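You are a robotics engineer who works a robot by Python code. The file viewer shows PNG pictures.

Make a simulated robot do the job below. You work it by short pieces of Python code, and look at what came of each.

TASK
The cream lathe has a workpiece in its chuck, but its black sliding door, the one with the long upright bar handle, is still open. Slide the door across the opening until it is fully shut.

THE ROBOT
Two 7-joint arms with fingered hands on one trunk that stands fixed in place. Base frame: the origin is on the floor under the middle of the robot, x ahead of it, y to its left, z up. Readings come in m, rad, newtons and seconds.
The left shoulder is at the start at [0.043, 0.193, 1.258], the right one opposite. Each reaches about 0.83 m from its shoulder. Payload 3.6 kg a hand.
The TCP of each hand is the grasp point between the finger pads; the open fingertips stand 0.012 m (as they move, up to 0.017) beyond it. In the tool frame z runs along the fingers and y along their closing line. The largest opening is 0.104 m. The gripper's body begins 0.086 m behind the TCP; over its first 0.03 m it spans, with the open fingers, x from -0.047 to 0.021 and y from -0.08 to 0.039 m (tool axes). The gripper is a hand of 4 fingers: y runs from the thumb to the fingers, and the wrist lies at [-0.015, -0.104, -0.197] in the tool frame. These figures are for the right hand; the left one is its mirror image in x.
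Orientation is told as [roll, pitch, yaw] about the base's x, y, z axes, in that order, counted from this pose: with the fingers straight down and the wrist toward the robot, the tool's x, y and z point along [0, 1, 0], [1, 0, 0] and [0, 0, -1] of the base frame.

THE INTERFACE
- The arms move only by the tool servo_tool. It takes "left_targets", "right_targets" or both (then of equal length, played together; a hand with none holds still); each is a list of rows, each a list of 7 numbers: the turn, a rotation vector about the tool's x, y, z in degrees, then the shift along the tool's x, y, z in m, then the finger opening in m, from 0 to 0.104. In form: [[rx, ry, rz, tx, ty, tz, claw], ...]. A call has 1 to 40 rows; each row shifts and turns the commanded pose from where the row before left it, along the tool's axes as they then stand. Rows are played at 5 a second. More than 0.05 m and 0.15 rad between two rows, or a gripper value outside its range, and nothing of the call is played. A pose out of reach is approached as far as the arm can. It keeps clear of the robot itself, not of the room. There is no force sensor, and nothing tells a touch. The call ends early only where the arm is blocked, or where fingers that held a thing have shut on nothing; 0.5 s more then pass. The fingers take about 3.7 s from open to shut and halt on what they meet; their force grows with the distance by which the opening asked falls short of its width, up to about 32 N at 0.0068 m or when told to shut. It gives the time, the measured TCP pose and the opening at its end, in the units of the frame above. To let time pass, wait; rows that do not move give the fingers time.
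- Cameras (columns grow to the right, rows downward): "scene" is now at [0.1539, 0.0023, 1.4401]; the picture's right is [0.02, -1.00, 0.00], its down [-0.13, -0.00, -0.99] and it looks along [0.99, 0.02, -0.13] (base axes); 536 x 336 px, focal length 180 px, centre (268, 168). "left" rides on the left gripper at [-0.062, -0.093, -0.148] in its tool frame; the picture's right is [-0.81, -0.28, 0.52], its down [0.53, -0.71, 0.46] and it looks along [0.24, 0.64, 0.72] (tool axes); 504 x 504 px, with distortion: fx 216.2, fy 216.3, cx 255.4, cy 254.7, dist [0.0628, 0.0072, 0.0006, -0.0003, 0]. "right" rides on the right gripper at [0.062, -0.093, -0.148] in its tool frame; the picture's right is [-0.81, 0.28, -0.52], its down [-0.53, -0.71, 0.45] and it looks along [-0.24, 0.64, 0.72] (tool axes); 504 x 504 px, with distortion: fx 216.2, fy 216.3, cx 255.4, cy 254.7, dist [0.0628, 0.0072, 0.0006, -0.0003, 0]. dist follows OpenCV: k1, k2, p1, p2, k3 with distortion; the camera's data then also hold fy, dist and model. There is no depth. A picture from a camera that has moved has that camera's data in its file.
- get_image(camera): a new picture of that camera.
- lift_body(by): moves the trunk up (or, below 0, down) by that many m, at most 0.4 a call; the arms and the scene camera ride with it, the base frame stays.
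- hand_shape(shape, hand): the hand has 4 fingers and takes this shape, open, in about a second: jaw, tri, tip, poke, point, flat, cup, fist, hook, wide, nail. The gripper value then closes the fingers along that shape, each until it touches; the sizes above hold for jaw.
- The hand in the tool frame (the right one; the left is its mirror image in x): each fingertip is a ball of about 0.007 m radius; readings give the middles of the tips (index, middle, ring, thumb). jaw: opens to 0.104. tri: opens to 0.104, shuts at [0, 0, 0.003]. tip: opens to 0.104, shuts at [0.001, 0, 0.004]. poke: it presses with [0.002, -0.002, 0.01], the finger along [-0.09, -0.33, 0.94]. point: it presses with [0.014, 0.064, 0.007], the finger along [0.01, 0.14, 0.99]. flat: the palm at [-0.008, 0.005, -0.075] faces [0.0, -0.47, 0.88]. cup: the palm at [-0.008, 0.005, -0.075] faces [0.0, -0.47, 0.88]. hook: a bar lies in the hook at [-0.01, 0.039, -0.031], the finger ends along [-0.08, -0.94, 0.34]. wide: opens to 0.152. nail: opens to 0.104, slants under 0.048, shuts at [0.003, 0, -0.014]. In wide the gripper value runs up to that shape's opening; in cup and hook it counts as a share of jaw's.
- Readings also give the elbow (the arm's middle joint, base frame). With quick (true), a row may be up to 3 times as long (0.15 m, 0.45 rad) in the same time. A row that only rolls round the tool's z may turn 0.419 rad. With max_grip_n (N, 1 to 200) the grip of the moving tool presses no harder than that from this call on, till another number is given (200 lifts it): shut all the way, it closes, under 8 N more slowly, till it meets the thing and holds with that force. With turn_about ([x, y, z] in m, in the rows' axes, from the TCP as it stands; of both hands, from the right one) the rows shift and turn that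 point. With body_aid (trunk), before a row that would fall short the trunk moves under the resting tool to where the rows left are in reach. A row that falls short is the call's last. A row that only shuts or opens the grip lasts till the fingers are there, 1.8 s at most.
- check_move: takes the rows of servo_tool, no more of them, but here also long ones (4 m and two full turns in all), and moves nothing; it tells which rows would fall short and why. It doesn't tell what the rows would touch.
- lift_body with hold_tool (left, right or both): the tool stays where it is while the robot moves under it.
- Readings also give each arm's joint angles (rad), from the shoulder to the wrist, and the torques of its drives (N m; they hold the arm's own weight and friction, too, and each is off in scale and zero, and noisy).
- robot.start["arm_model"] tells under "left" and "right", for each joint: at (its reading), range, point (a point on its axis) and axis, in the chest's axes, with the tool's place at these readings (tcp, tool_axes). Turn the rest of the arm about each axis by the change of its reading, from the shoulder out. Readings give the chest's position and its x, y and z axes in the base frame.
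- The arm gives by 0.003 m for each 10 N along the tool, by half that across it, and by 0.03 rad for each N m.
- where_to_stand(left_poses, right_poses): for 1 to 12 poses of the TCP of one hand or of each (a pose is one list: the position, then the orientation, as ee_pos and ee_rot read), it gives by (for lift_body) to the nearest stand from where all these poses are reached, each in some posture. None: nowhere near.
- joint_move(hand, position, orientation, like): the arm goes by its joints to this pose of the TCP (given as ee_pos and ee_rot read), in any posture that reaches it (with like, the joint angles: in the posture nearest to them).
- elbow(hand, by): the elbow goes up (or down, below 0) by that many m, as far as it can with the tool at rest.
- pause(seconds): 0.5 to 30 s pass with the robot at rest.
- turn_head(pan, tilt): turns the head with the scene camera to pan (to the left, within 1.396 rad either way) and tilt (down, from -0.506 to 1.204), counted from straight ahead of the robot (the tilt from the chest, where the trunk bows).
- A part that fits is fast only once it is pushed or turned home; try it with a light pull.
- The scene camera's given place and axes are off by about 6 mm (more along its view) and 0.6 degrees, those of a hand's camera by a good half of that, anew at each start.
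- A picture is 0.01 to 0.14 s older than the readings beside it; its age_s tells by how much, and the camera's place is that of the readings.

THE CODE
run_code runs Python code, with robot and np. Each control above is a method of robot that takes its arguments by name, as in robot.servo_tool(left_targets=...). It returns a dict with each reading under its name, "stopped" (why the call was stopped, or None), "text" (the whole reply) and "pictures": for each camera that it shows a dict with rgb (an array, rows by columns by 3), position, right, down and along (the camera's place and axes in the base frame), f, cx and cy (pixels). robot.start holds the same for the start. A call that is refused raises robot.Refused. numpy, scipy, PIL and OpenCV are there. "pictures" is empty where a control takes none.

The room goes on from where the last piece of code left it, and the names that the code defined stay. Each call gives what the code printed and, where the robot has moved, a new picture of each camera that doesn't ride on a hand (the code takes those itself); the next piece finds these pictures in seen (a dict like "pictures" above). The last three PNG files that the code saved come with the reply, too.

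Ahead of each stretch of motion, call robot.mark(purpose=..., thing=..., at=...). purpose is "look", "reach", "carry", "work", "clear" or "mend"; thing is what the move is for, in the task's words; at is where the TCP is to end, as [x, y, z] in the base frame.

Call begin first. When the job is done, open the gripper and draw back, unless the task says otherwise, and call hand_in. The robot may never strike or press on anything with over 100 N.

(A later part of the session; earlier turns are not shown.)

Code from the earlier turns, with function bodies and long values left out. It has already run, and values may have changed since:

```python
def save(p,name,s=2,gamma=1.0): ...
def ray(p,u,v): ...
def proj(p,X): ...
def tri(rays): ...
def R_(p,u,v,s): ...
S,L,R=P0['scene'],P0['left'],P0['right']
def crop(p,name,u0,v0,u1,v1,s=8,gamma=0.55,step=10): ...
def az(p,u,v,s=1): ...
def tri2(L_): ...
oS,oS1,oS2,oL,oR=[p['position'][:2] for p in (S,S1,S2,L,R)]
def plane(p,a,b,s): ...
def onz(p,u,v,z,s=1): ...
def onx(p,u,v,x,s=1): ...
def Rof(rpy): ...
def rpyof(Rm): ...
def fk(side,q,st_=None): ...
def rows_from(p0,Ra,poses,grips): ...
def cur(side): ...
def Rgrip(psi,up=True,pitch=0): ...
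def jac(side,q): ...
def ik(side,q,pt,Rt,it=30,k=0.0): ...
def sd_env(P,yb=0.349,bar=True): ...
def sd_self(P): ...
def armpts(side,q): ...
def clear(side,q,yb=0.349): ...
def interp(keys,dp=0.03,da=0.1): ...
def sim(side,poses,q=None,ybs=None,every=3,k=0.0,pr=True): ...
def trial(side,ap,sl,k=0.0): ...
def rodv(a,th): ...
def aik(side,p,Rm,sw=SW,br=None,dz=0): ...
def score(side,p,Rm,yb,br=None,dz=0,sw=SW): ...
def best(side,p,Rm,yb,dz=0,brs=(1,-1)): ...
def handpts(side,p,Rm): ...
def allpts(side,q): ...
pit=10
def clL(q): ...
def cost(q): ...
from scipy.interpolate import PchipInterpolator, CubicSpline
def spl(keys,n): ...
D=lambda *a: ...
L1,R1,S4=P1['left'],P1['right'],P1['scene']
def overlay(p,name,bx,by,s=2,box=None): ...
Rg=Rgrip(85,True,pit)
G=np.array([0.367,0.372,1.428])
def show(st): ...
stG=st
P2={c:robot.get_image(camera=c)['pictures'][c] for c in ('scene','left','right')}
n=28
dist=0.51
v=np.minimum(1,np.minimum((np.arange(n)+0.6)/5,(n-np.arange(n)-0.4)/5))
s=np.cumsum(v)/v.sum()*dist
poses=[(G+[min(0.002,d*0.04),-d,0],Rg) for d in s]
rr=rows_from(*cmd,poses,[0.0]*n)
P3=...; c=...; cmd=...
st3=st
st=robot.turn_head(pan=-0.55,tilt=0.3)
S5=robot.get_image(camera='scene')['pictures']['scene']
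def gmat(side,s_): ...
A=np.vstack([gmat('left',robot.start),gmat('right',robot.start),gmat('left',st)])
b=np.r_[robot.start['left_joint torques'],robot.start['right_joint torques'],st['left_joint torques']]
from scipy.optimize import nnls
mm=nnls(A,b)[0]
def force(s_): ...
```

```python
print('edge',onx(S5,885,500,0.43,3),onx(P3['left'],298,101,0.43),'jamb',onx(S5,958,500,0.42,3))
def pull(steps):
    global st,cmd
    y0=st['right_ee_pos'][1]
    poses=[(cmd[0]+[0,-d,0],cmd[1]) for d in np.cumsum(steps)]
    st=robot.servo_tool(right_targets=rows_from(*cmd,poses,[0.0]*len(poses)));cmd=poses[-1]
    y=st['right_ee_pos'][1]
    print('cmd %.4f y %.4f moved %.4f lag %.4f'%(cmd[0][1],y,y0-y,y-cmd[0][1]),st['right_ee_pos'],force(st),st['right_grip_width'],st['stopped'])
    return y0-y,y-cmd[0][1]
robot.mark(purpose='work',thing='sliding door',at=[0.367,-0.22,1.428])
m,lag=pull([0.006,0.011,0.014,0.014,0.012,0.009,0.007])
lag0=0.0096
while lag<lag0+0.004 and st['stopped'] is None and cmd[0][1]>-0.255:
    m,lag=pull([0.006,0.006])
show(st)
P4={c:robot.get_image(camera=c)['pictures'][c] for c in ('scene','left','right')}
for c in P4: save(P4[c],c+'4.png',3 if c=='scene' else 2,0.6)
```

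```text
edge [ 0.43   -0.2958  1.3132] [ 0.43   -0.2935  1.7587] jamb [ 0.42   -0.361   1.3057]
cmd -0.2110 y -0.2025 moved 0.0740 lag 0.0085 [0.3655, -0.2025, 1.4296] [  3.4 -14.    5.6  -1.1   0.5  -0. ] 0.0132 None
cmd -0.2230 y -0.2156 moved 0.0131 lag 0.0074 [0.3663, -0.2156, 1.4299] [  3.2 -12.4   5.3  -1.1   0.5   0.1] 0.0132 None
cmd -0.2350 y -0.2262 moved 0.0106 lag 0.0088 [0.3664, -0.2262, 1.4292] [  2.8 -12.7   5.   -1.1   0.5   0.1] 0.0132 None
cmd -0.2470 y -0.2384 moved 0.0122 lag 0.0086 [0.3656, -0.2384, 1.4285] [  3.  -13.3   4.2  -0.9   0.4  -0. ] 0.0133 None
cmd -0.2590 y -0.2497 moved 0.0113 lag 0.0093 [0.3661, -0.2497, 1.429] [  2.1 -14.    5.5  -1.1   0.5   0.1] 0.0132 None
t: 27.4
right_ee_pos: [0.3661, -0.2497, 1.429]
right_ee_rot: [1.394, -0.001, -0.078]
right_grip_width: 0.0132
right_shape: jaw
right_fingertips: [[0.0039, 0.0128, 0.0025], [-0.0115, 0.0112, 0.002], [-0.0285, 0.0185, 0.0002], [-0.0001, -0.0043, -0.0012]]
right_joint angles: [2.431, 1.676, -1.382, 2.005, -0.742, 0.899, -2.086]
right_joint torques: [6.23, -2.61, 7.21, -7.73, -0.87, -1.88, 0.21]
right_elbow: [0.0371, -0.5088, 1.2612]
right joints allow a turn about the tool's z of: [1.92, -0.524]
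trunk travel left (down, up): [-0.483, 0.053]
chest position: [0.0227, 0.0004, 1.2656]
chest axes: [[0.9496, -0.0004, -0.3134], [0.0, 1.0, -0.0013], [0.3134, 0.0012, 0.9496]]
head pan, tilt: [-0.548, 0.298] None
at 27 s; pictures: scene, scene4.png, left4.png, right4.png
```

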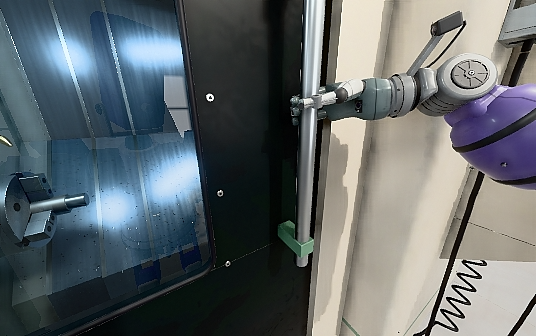

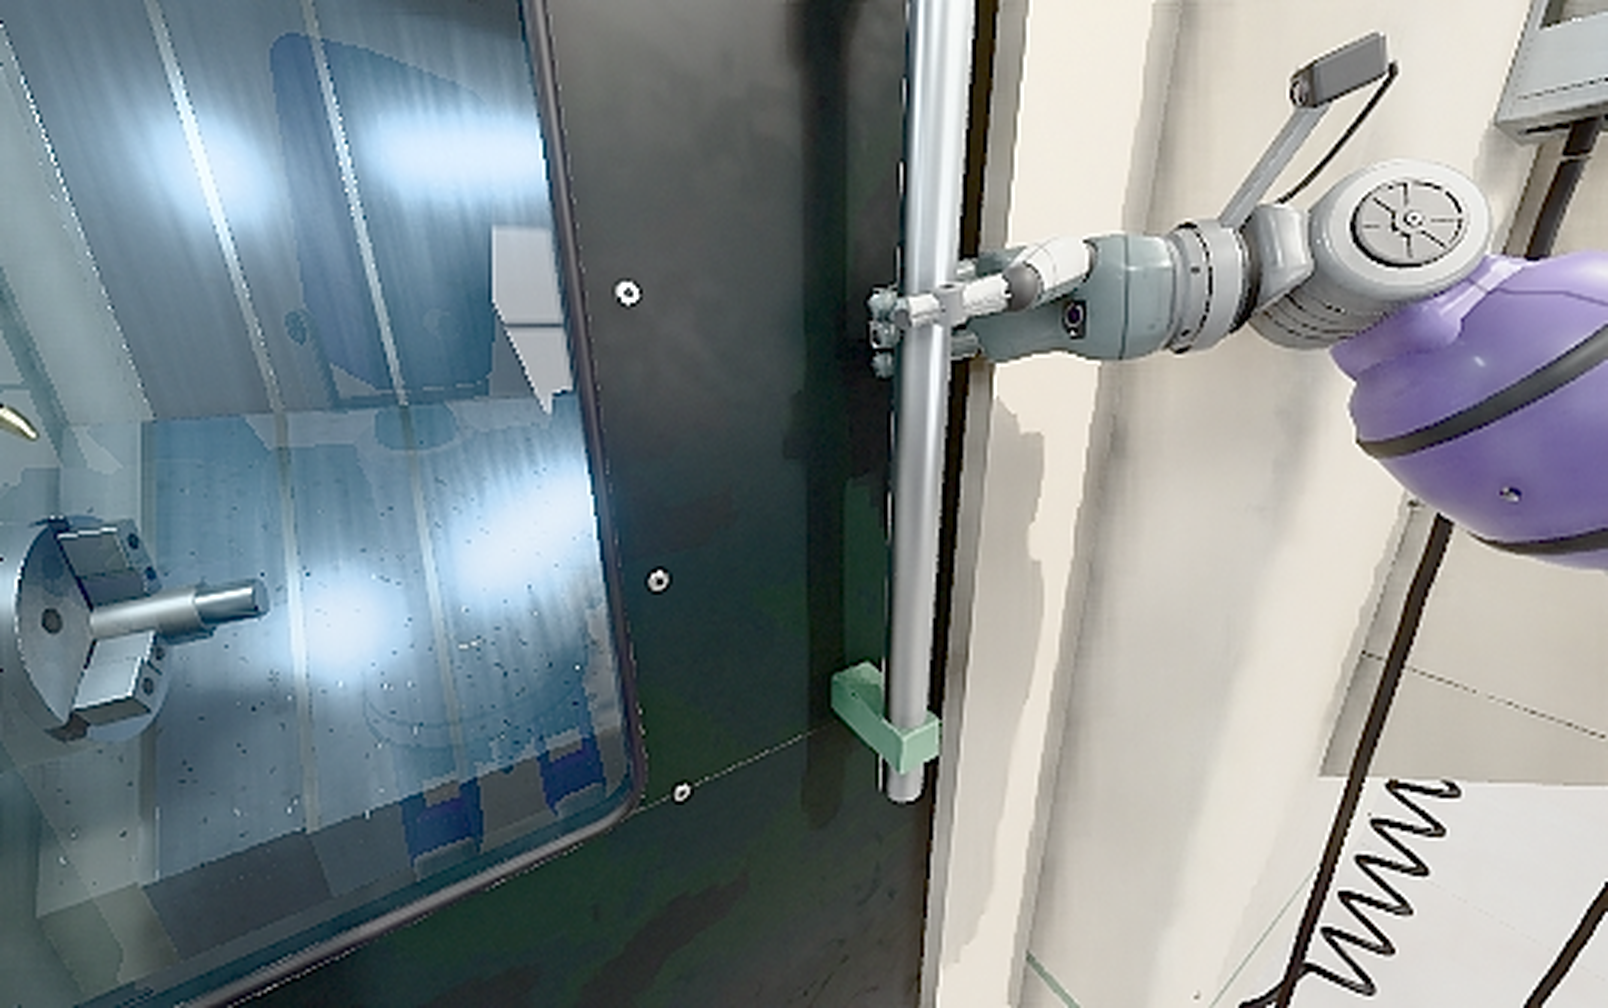

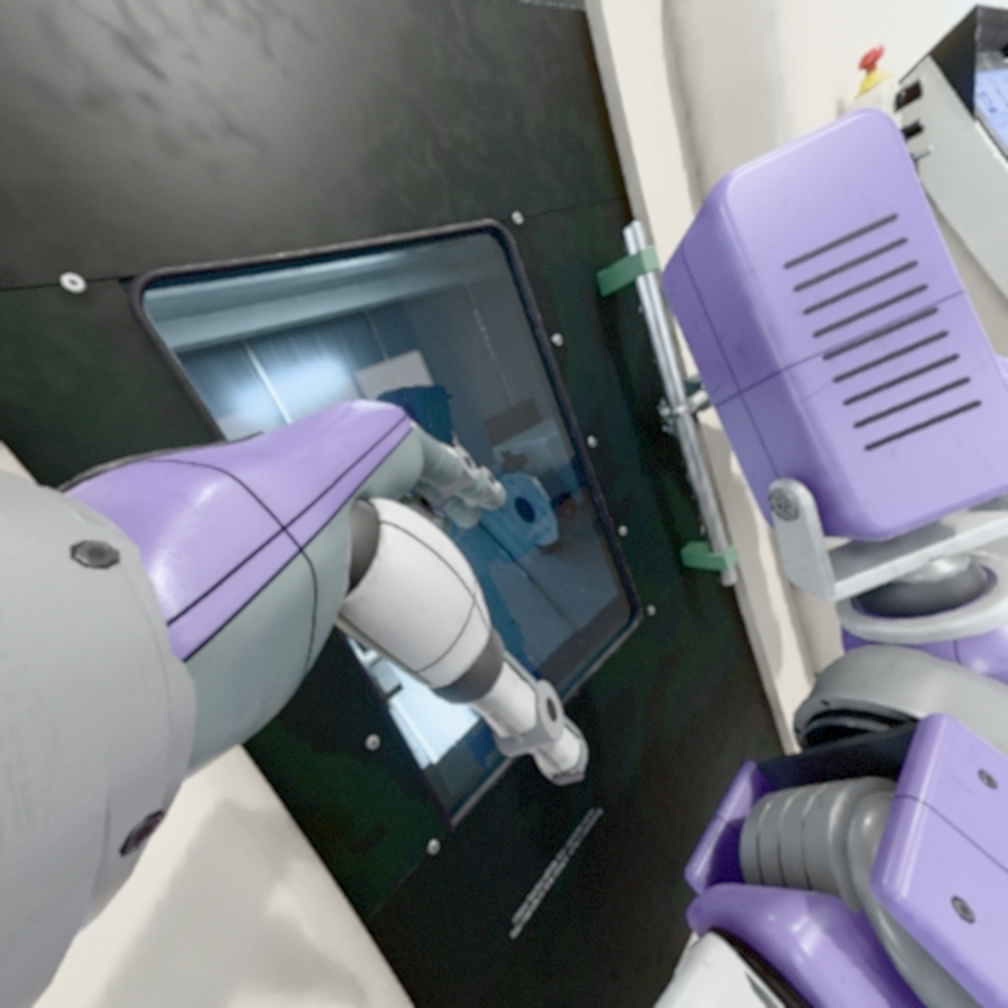

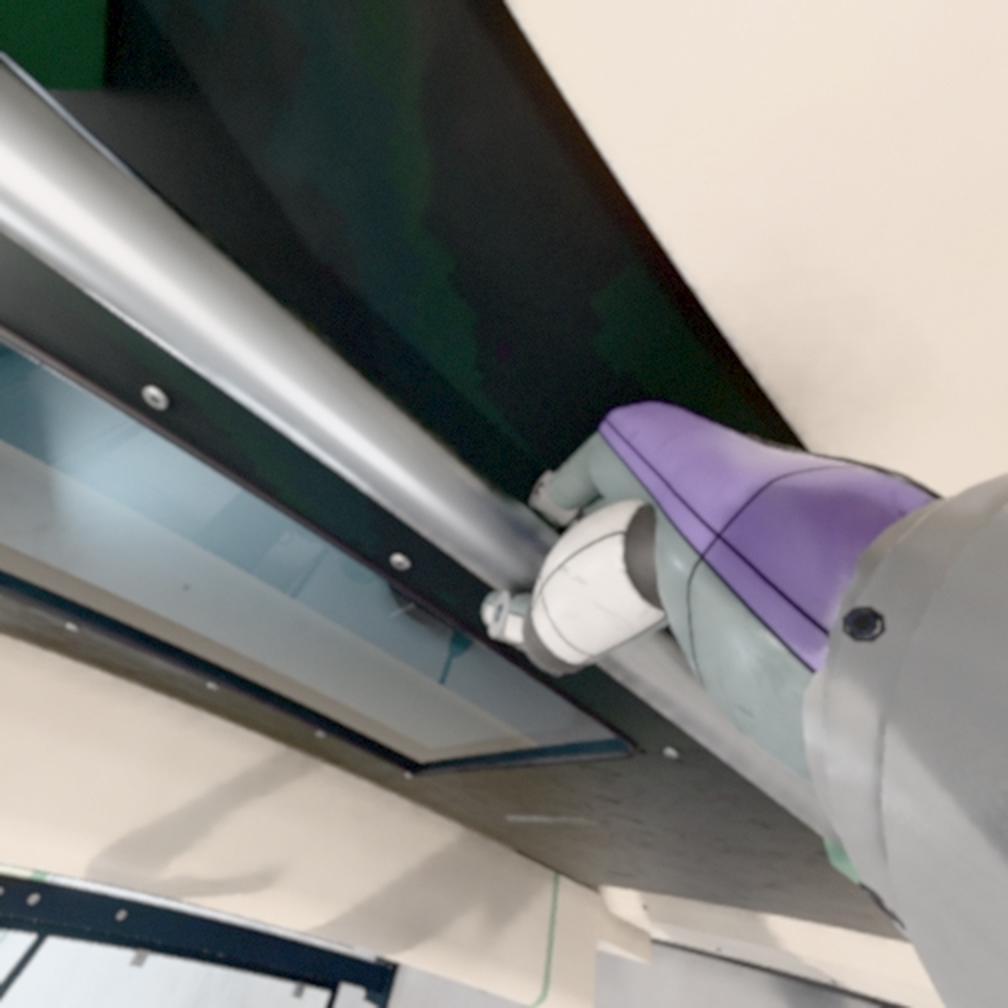

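```python
bt=np.array([0,0.001,-0.021])  # bar in tool frame
psi=85.
def barpos(s_): return np.array(s_['right_ee_pos'])+Rof(s_['right_ee_rot'])@bt
def pull2(steps,dpsi):
    global st,cmd,psi
    b0=barpos(st);bc=cmd[0]+cmd[1]@bt;poses=[]
    for d in steps:
        bc=bc+[0,-d,0];psi+=dpsi/len(steps);Rm=Rgrip(psi,True,pit);poses.append((bc-Rm@bt,Rm))
    st=robot.servo_tool(right_targets=rows_from(*cmd,poses,[0.0]*len(poses)));cmd=poses[-1]
    b=barpos(st)
    print('bar',b,'moved %.4f lag %.4f'%(b0[1]-b[1],b[1]-bc[1]),psi,np.degrees(st['right_ee_rot']).round(1),force(st),st['right_grip_width'],st['stopped'])
    return b0[1]-b[1],b[1]-bc[1]
print(barpos(st))
robot.mark(purpose='work',thing='sliding door',at=[0.37,-0.28,1.428])
for k in range(3):
    m,lag=pull2([0.006,0.006],-6)
    if lag>lag0+0.004 or st['stopped']: break
show(st)
P5={c:robot.get_image(camera=c)['pictures'][c] for c in ('scene','left','right')}
for c in P5: save(P5[c],c+'5.png',3 if c=='scene' else 2,0.6)
```

```text
[ 0.3655 -0.2704  1.4327]
bar [ 0.366  -0.2819  1.432 ] moved 0.0115 lag 0.0098 79.0 [ 79.9  -0.3 -10. ] [  3.6 -13.5   3.9  -1.    0.6  -0.1] 0.0132 None
bar [ 0.3675 -0.2944  1.4323] moved 0.0125 lag 0.0093 73.0 [ 79.9  -0.3 -16. ] [  5.  -13.7   6.3  -1.    0.7   0.1] 0.0132 None
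bar [ 0.3664 -0.3074  1.4333] moved 0.0130 lag 0.0083 67.0 [ 80.   -0.4 -22.2] [  4.3 -13.3   4.4  -0.9   0.8  -0.1] 0.0134 None
t: 29.9
right_ee_pos: [0.3733, -0.2879, 1.4296]
right_ee_rot: [1.396, -0.007, -0.387]
right_grip_width: 0.0134
right_shape: jaw
right_fingertips: [[0.0039, 0.0123, 0.0022], [-0.0108, 0.0082, -0.0003], [-0.0274, 0.0173, -0.001], [0.0014, -0.0017, -0.0011]]
right_joint angles: [2.391, 1.78, -1.265, 2.121, -1.105, 0.859, -1.737]
right_joint torques: [4.08, -2.44, 5.79, -8.21, -2.06, -1.18, 0.22]
right_elbow: [0.0065, -0.503, 1.2479]
right joints allow a turn about the tool's z of: [5.585, -0.698]
trunk travel left (down, up): [-0.483, 0.053]
chest position: [0.0223, 0.0004, 1.2656]
chest axes: [[0.9498, -0.0004, -0.313], [0.0, 1.0, -0.0013], [0.313, 0.0012, 0.9498]]
head pan, tilt: [-0.548, 0.298] None
at 30 s; pictures: scene, scene5.png, left5.png, right5.png
```

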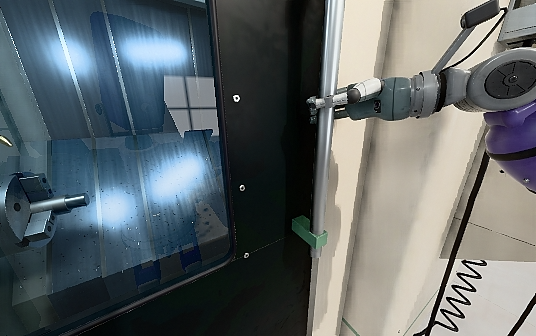

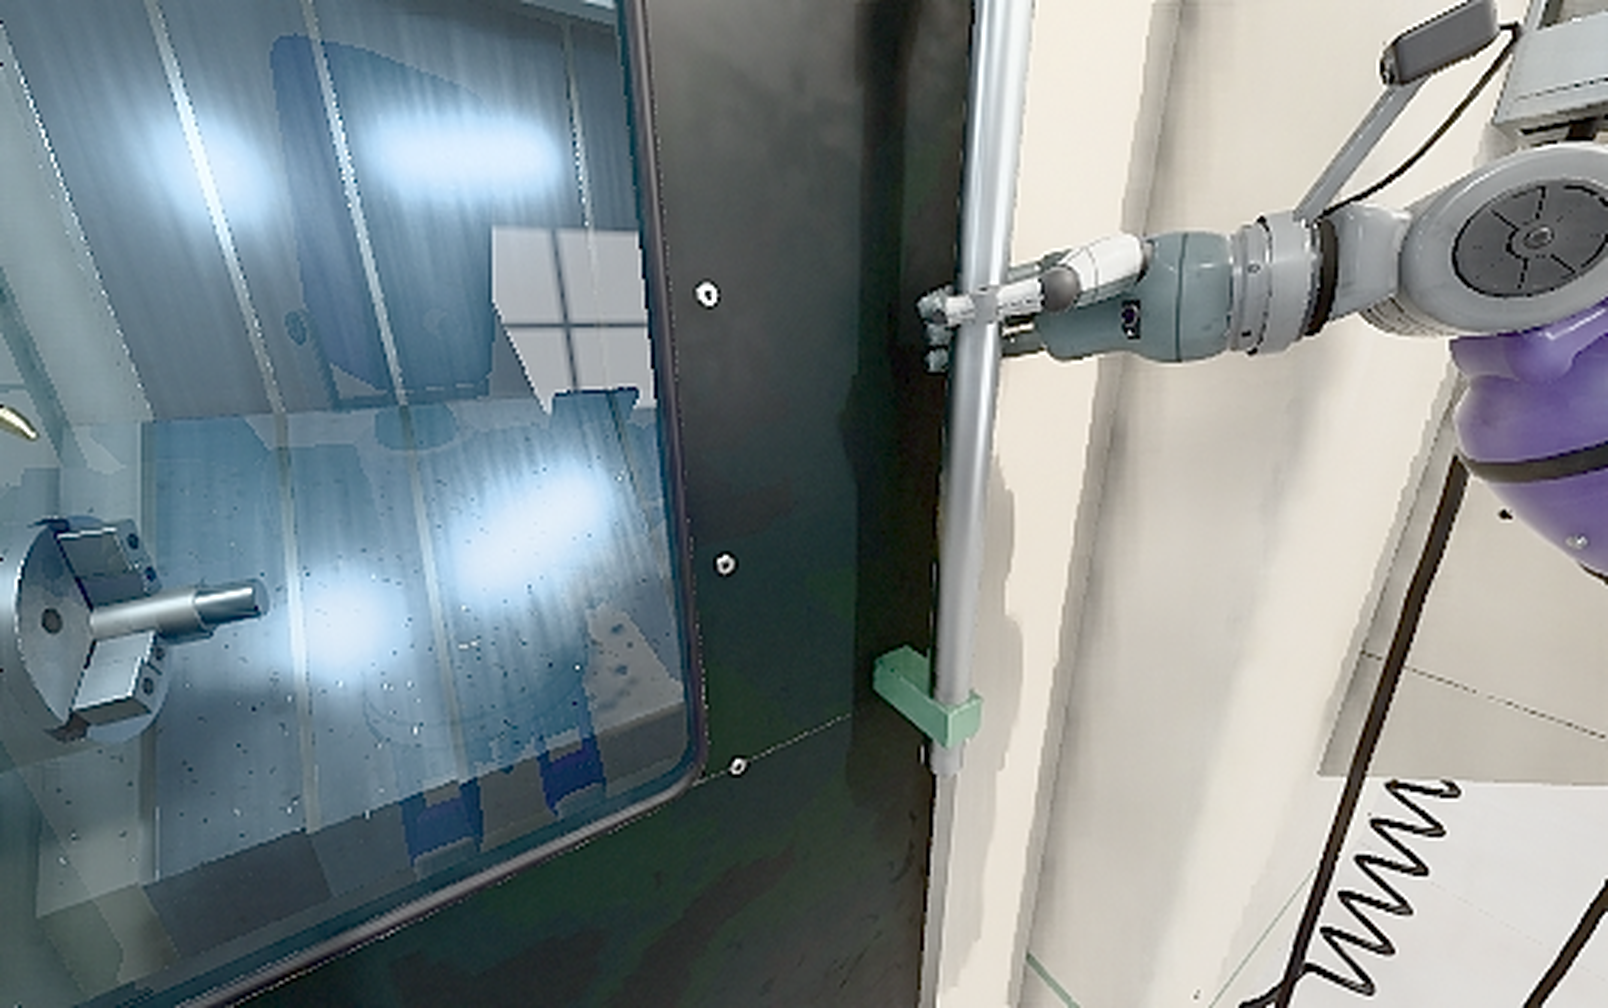

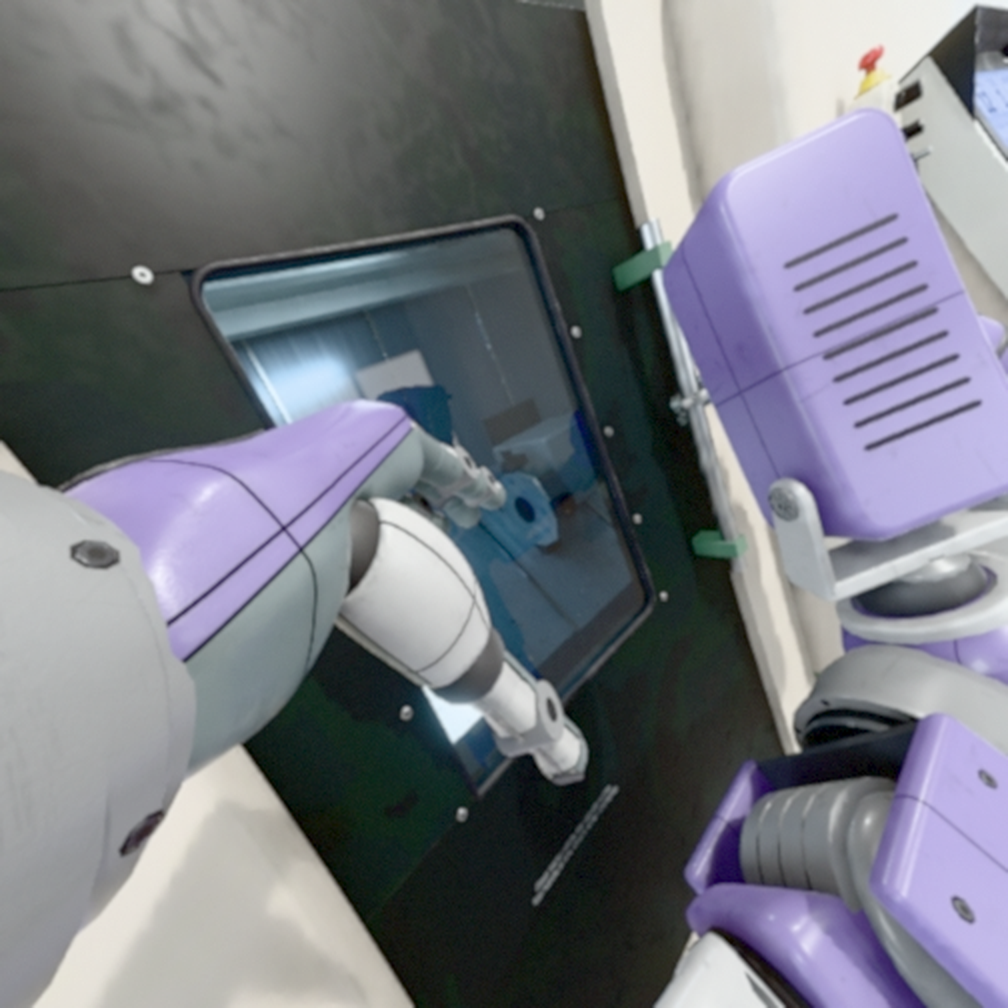

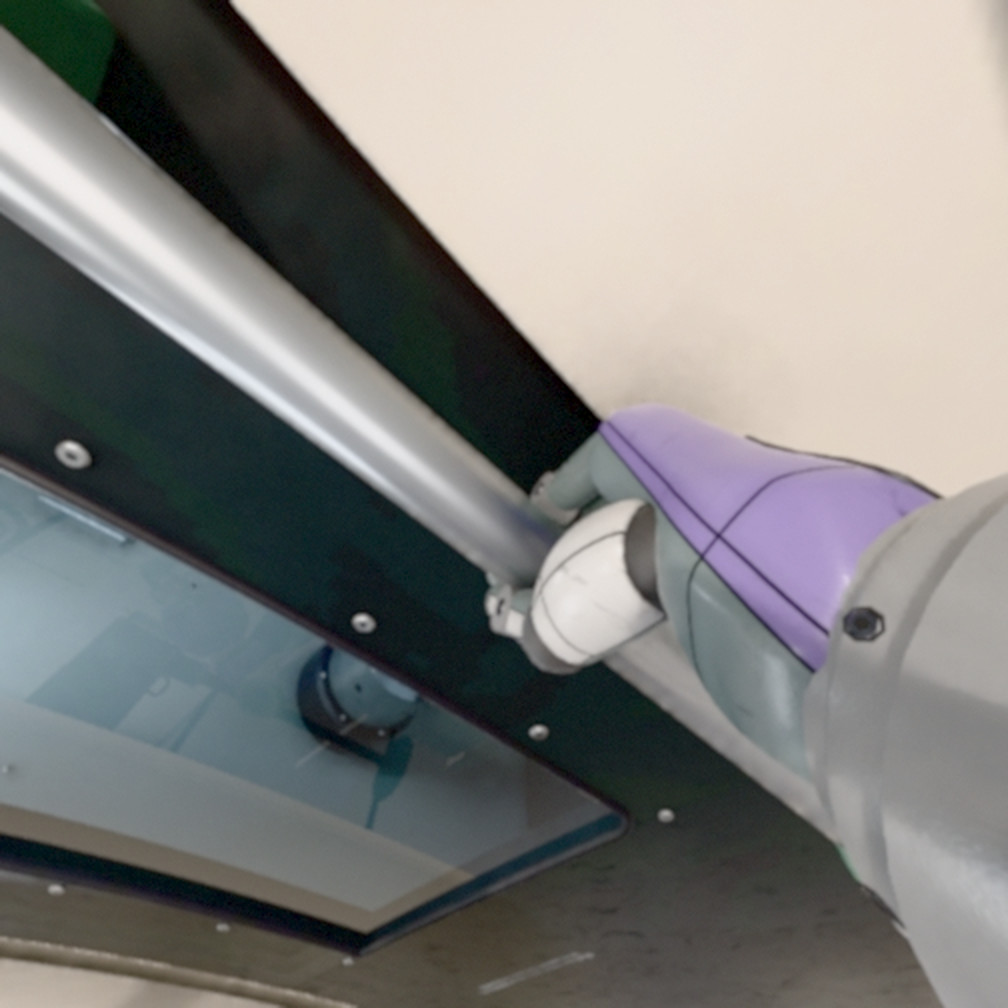

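```python
R4,R5=P4['right'],P5['right']
a4=[az(R4,u,v,2) for u,v in [(507,5),(650,228),(803,443)]];a5=[az(R5,u,v,2) for u,v in [(235,5),(420,222),(598,420)]]
print(a4,a5)
aR=[az(R,u,v) for u,v in [(200,417),(300,436),(400,461),(450,473)]];print(aR)
aRb=[az(R,u,v) for u,v in [(200,403),(300,410),(400,420.5)]];print(aRb)
print(tri2([a4[2],a5[2],aR[3]]),tri2([a4[2],a5[2],aR[3],az(S5,1003,370,3)]))
for nm,P,uv in [('3',S5,(318,287)),('4',P4['scene'],(628,293)),('5',P5['scene'],(707,294))]: print(nm,onx(P,*uv,0.43,3))
# knuckle outline in tool frame, from start scene picture (left hand, mirrored) and hand camera
def totool(o,d,s_,side):
    Rm=Rof(s_[side+'_ee_rot']);m=np.array([1 if side=='right' else -1,1,1]);return (Rm.T@(o-s_[side+'_ee_pos']))*m,(Rm.T@d)*m
s0=robot.start
print('purple tip',tri([totool(*R_(R,603,428,2),s0,'right'),totool(*R_(S,528,250,3),s0,'left'),totool(*R_(S,1168,217,3),s0,'right'),totool(*R_(L,412,424,2),s0,'left')]))
for uv in [(615,412),(645,402),(680,407),(740,435),(800,450)]:
    o,d=totool(*R_(R,*uv,2),s0,'right');print(uv,[ (o+d*(x-o[0])/d[0]).round(3) for x in (0.015,0.005,-0.005)])
crop(R5,'c1.png',230,150,420,340,6,0.7)
crop(P5['scene'],'c2.png',280,50,440,140,9,0.7)
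```

```text
[(array([ 0.2626, -0.3791]), np.float64(7.095518032381753)), (array([ 0.2626, -0.3791]), np.float64(7.067450196739416)), (array([ 0.2626, -0.3791]), np.float64(6.985434686132848))] [(array([ 0.2365, -0.3789]), np.float64(6.184586581610003)), (array([ 0.2365, -0.3789]), np.float64(6.374734322776675)), (array([ 0.2365, -0.3789]), np.float64(6.4697297439670125))]
[(array([ 0.3639, -0.1585]), np.float64(-81.80035872248698)), (array([ 0.3639, -0.1585]), np.float64(-81.3351093392214)), (array([ 0.3639, -0.1585]), np.float64(-81.35381934529741)), (array([ 0.3639, -0.1585]), np.float64(-81.09728397788832))]
[(array([ 0.3639, -0.1585]), np.float64(-75.41322691050439)), (array([ 0.3639, -0.1585]), np.float64(-75.28196127429581)), (array([ 0.3639, -0.1585]), np.float64(-75.13698191351246))]
(array([ 0.3958, -0.3618,  0.    ]), [0.001, 0.001, 0.0]) (array([ 0.3942, -0.3625,  0.    ]), [0.0005, 0.0015, 0.0017, 0.002])
3 [ 0.43   -0.0045  1.4445]
4 [ 0.43   -0.1244  1.4469]
5 [ 0.43   -0.1663  1.4483]
purple tip (array([ 0.025 ,  0.0124, -0.0833]), [0.0028, 0.0039, 0.0084, 0.003])
(615, 412) [array([ 0.015,  0.036, -0.074]), array([ 0.005,  0.064, -0.058]), array([-0.005,  0.091, -0.043])]
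(645, 402) [array([ 0.015,  0.025, -0.089]), array([ 0.005,  0.05 , -0.076]), array([-0.005,  0.075, -0.064])]
(680, 407) [array([ 0.015,  0.007, -0.102]), array([ 0.005,  0.029, -0.093]), array([-0.005,  0.05 , -0.083])]
(740, 435) [array([ 0.015, -0.019, -0.117]), array([ 0.005, -0.003, -0.11 ]), array([-0.005,  0.013, -0.104])]
(800, 450) [array([ 0.015, -0.031, -0.126]), array([ 0.005, -0.018, -0.121]), array([-0.005, -0.005, -0.117])]
at 30 s; pictures: c1.png, c2.png
```

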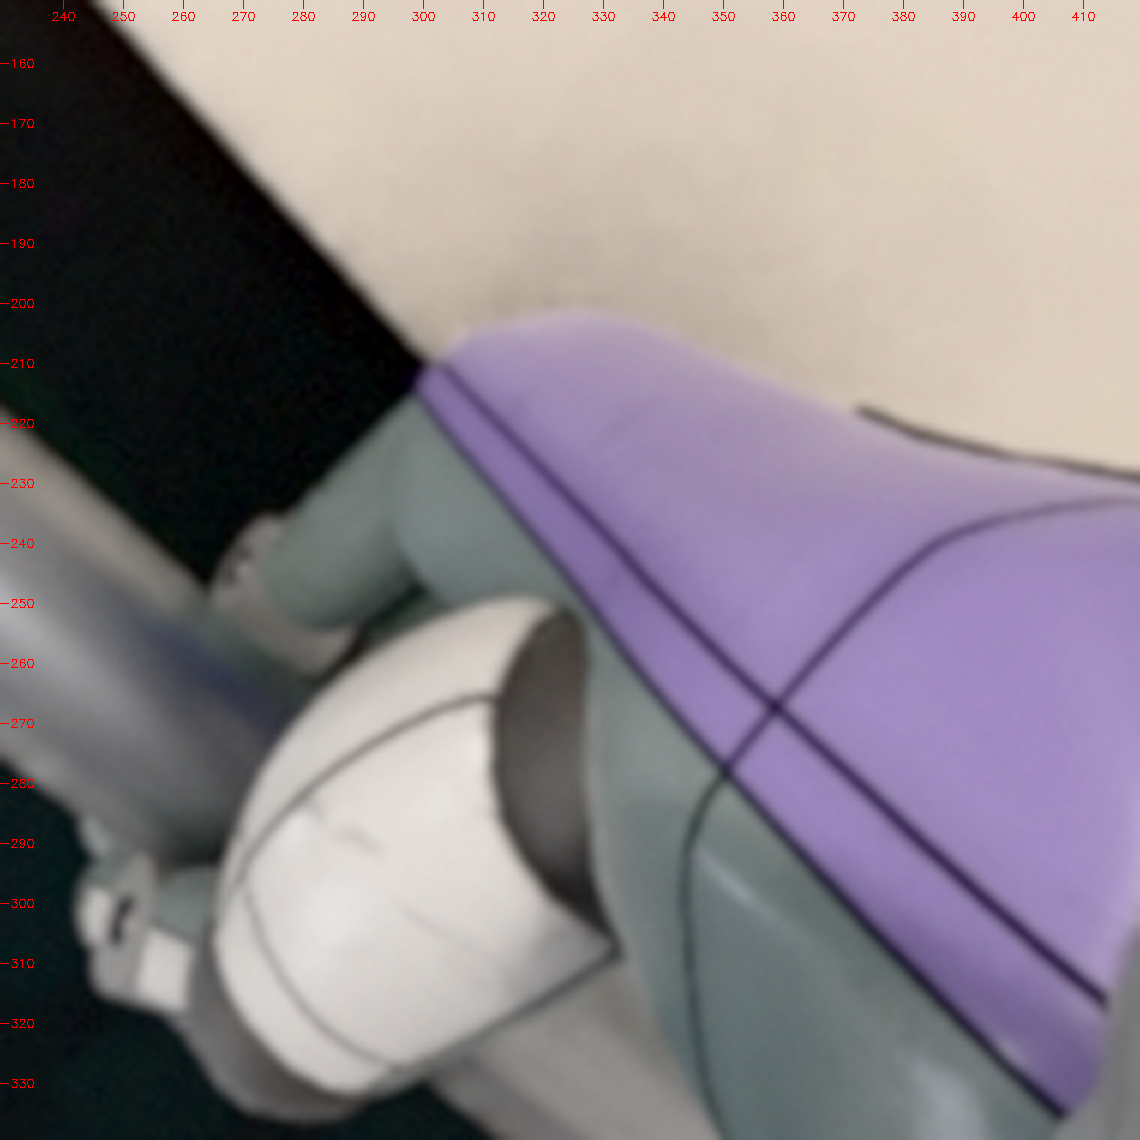

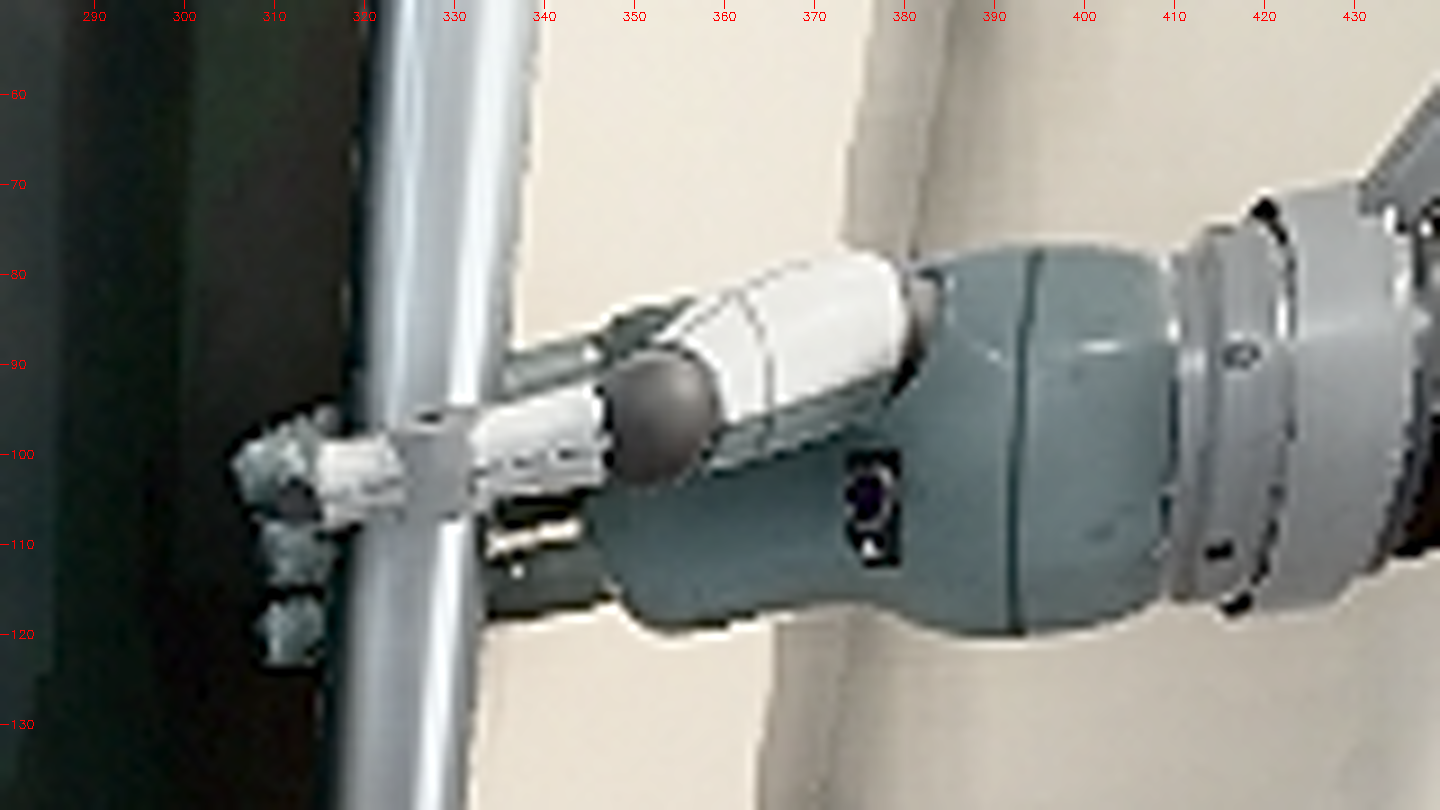

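```python
S6=P5['scene']
aS=[az(S6,u,v) for u,v in [(319.5,60),(338.5,60),(314.5,130),(331.7,130)]];print(aS)
aR=[az(R5,u,v,2) for u,v in [(3,215),(250,398),(490,576),(3,25),(250,250),(500,475)]];print(aR)
bar=tri2([(aS[0][0],np.mean([a[1] for a in aS])),(aR[0][0],np.mean([a[1] for a in aR]))])[0];print(bar)
p,Rm=cur('right');bar[2]=p[2]+0.004;print('bar in tool',Rm.T@(bar-p))
tips=p+np.array(st['right_fingertips'])@Rm.T;print(tips,proj(S6,tips),proj(R5,tips)*2)
crop(R5,'c1.png',0,400,220,504,6,0.7)
```

```text
[(array([ 0.1384, -0.0499]), np.float64(-45.610949898740174)), (array([ 0.1384, -0.0499]), np.float64(-50.52035897714967)), (array([ 0.1384, -0.0499]), np.float64(-45.67949788102127)), (array([ 0.1384, -0.0499]), np.float64(-50.61801363783688))]
[(array([ 0.2365, -0.3789]), np.float64(33.05255876215194)), (array([ 0.2365, -0.3789]), np.float64(33.20330923081112)), (array([ 0.2365, -0.3789]), np.float64(32.908286920126386)), (array([ 0.2365, -0.3789]), np.float64(20.852426723749645)), (array([ 0.2365, -0.3789]), np.float64(20.975811388244978)), (array([ 0.2365, -0.3789]), np.float64(21.057691399570178))]
[ 0.3717 -0.31    0.    ]
bar in tool [ 0.0002  0.0069 -0.0214]
[[ 0.3857 -0.2899  1.4331]
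 [ 0.3801 -0.293   1.4191]
 [ 0.3873 -0.2998  1.4029]
 [ 0.3714 -0.288   1.4312]] [[310.7661 108.069 ]
 [313.7516 116.3447]
 [312.935  125.2907]
 [315.8857 109.0948]] [[502.5909 567.0409]
 [530.1892 589.3463]
 [564.7968 590.0482]
 [501.8985 594.2779]]
at 30 s; pictures: c1.png
```

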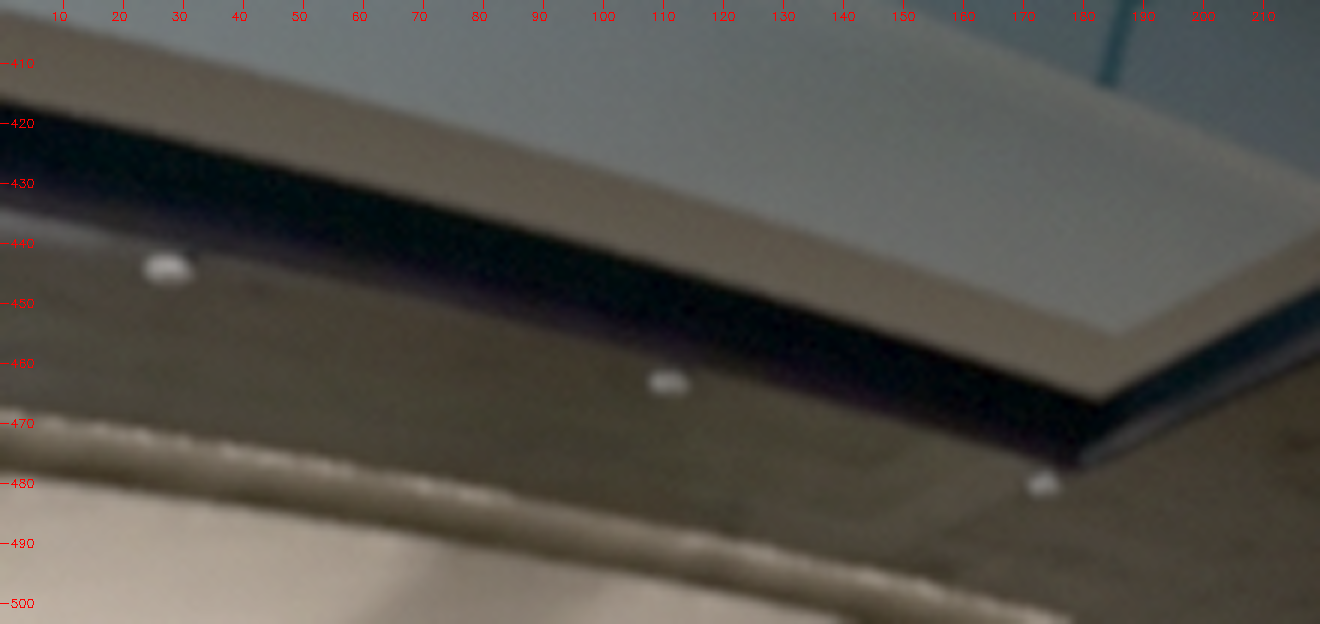

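```python
B=np.array([0.369,-0.310,1.4333])
n=11
f=lambda xs,ys:PchipInterpolator(xs,ys)(np.arange(1,n+1))
ps=f([0,1,6,10,11],[67.8,65,45,28,25]);by=f([0,3,8,11],[0.004,0.004,0.001,0.0]);bz=f([0,4,11],[-0.022,-0.021,-0.004]);dz=f([0,3,11],[0,0,0.035])
poses=[(B+[0,0,dz[i]]-Rgrip(ps[i],True,pit)@[0,by[i],bz[i]],Rgrip(ps[i],True,pit)) for i in range(n)]
for p,Rm in poses: print(p, (Rm.T@(np.array([0.395,-0.362,p[2]])-p)).round(3))
Re=poses[-1][1]
more=[(poses[-1][0]+[0,-0.045,0],Re),(poses[-1][0]+[0,-0.03,0]-0.04*Re[:,2]+[0,0,0.01],Re)]
sim('right',poses+more,ybs=[-0.31]*13,every=2)
rr=rows_from(*cmd,poses+[poses[-1]],[0.04]*n+[0.0]);print(np.array(rr).round(4))
c=robot.check_move(right_targets=rows_from(*cmd,poses+more,[0.04]*(n+2)));print(c['text'])
if c['text'].startswith('every row'):
    robot.mark(purpose='reach',thing='door handle',at=poses[-1][0].tolist())
    st=robot.servo_tool(right_targets=rr);cmd=poses[-1];show(st);print(cmd[0],force(st))
    P6={c:robot.get_image(camera=c)['pictures'][c] for c in ('scene','left','right')}
    for c in ('scene','right'): save(P6[c],c+'6.png',3 if c=='scene' else 2,0.6)
```

```text
[ 0.3745 -0.2887  1.4295] [-0.01   0.05  -0.057]
[ 0.3757 -0.2893  1.4295] [-0.01   0.052 -0.054]
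[ 0.3769 -0.2901  1.4296] [-0.009  0.054 -0.05 ]
[ 0.3783 -0.2911  1.4303] [-0.008  0.056 -0.046]
[ 0.3796 -0.2929  1.4324] [-0.007  0.057 -0.042]
[ 0.3804 -0.2953  1.4358] [-0.006  0.058 -0.036]
[ 0.3804 -0.2981  1.4403] [-0.005  0.058 -0.03 ]
[ 0.3796 -0.301   1.4459] [-0.004  0.058 -0.023]
[ 0.378  -0.3037  1.4524] [-0.003  0.059 -0.016]
[ 0.3756 -0.3062  1.4597] [-0.002  0.058 -0.009]
[ 0.3726 -0.3083  1.4676] [-0.     0.058 -0.002]
0 [ 0.37 -0.29  1.43] q [ 2.38  1.78 -1.24  2.15 -1.18  0.86 -1.64] el [ 0.   -0.5   1.25] wr [ 0.2  -0.42  1.45] e0.000 bar 0.052 chest 0.152
2 [ 0.38 -0.29  1.43] q [ 2.36  1.79 -1.18  2.24 -1.39  0.88 -1.41] el [-0.   -0.5   1.25] wr [ 0.18 -0.4   1.45] e0.000 bar 0.052 chest 0.151
4 [ 0.38 -0.29  1.43] q [ 2.35  1.77 -1.12  2.32 -1.61  0.98 -1.16] el [ 0.   -0.5   1.26] wr [ 0.17 -0.37  1.45] e0.000 bar 0.053 chest 0.152
6 [ 0.38 -0.3   1.44] q [ 2.36  1.71 -1.06  2.37 -1.77  1.14 -0.96] el [ 0.02 -0.5   1.26] wr [ 0.16 -0.35  1.46] e0.000 bar 0.055 chest 0.152
8 [ 0.38 -0.3   1.45] q [ 2.38  1.61 -1.    2.4  -1.89  1.38 -0.81] el [ 0.04 -0.5   1.28] wr [ 0.16 -0.32  1.47] e0.000 bar 0.06 chest 0.152
10 [ 0.37 -0.31  1.47] q [ 2.42  1.5  -0.96  2.4  -1.95  1.59 -0.74] el [ 0.07 -0.5   1.3 ] wr [ 0.15 -0.3   1.49] e0.000 bar 0.066 head 0.151
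12 [ 0.34 -0.35  1.48] q [ 2.46  1.63 -0.88  2.31 -1.81  1.55 -0.93] el [ 0.03 -0.5   1.28] wr [ 0.11 -0.34  1.5 ] e0.000 bar 0.112 chest 0.152
[[-1.9696  0.      0.3473  0.0026 -0.0037  0.0062  0.04  ]
 [-3.3962 -0.      0.5988  0.      0.0013 -0.      0.04  ]
 [-3.8342 -0.      0.6761  0.      0.0014 -0.0001  0.04  ]
 [-4.1057  0.      0.7239  0.0007  0.0018 -0.0003  0.04  ]
 [-4.2108  0.      0.7425  0.002   0.0021 -0.0009  0.04  ]
 [-4.1494 -0.      0.7316  0.0031  0.0022 -0.0019  0.04  ]
 [-4.2736  0.      0.7536  0.0041  0.002  -0.0027  0.04  ]
 [-4.4547 -0.      0.7855  0.0051  0.0017 -0.0034  0.04  ]
 [-4.276   0.      0.754   0.0059  0.0012 -0.004   0.04  ]
 [-3.7375 -0.      0.659   0.0066  0.0008 -0.0046  0.04  ]
 [-2.9544  0.      0.5209  0.0072  0.0005 -0.005   0.04  ]
 [ 0.      0.      0.      0.      0.      0.      0.    ]]
every row is in reach
right fingertips at the last pose, as now bent (base frame): [[0.344, -0.363, 1.49], [0.339, -0.362, 1.475], [0.339, -0.371, 1.459], [0.335, -0.354, 1.488]]
t: 34.5
right_ee_pos: [0.374, -0.3076, 1.47]
right_ee_rot: [1.395, -0.006, -1.129]
right_grip_width: 0.0248
right_shape: jaw
right_fingertips: [[0.0053, 0.022, 0.004], [-0.0112, 0.0236, 0.0031], [-0.0278, 0.0256, -0.0006], [0.0003, -0.0136, 0.0018]]
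right_joint angles: [2.456, 1.491, -0.984, 2.389, -1.946, 1.593, -0.749]
right_joint torques: [5.09, -4.79, 5.06, -4.39, -0.88, -0.38, 0.22]
right_elbow: [0.0762, -0.5019, 1.2965]
right joints allow a turn about the tool's z of: [6.283, -3.491]
trunk travel left (down, up): [-0.483, 0.053]
chest position: [0.025, 0.0009, 1.2648]
chest axes: [[0.949, -0.0001, -0.3152], [0.0, 1.0, -0.0002], [0.3152, 0.0002, 0.949]]
head pan, tilt: [-0.548, 0.298] None
[ 0.3726 -0.3083  1.4676] [-4.5 -2.   0.9  0.1  0.5  0.2]
at 35 s; pictures: scene, scene6.png, right6.png
```

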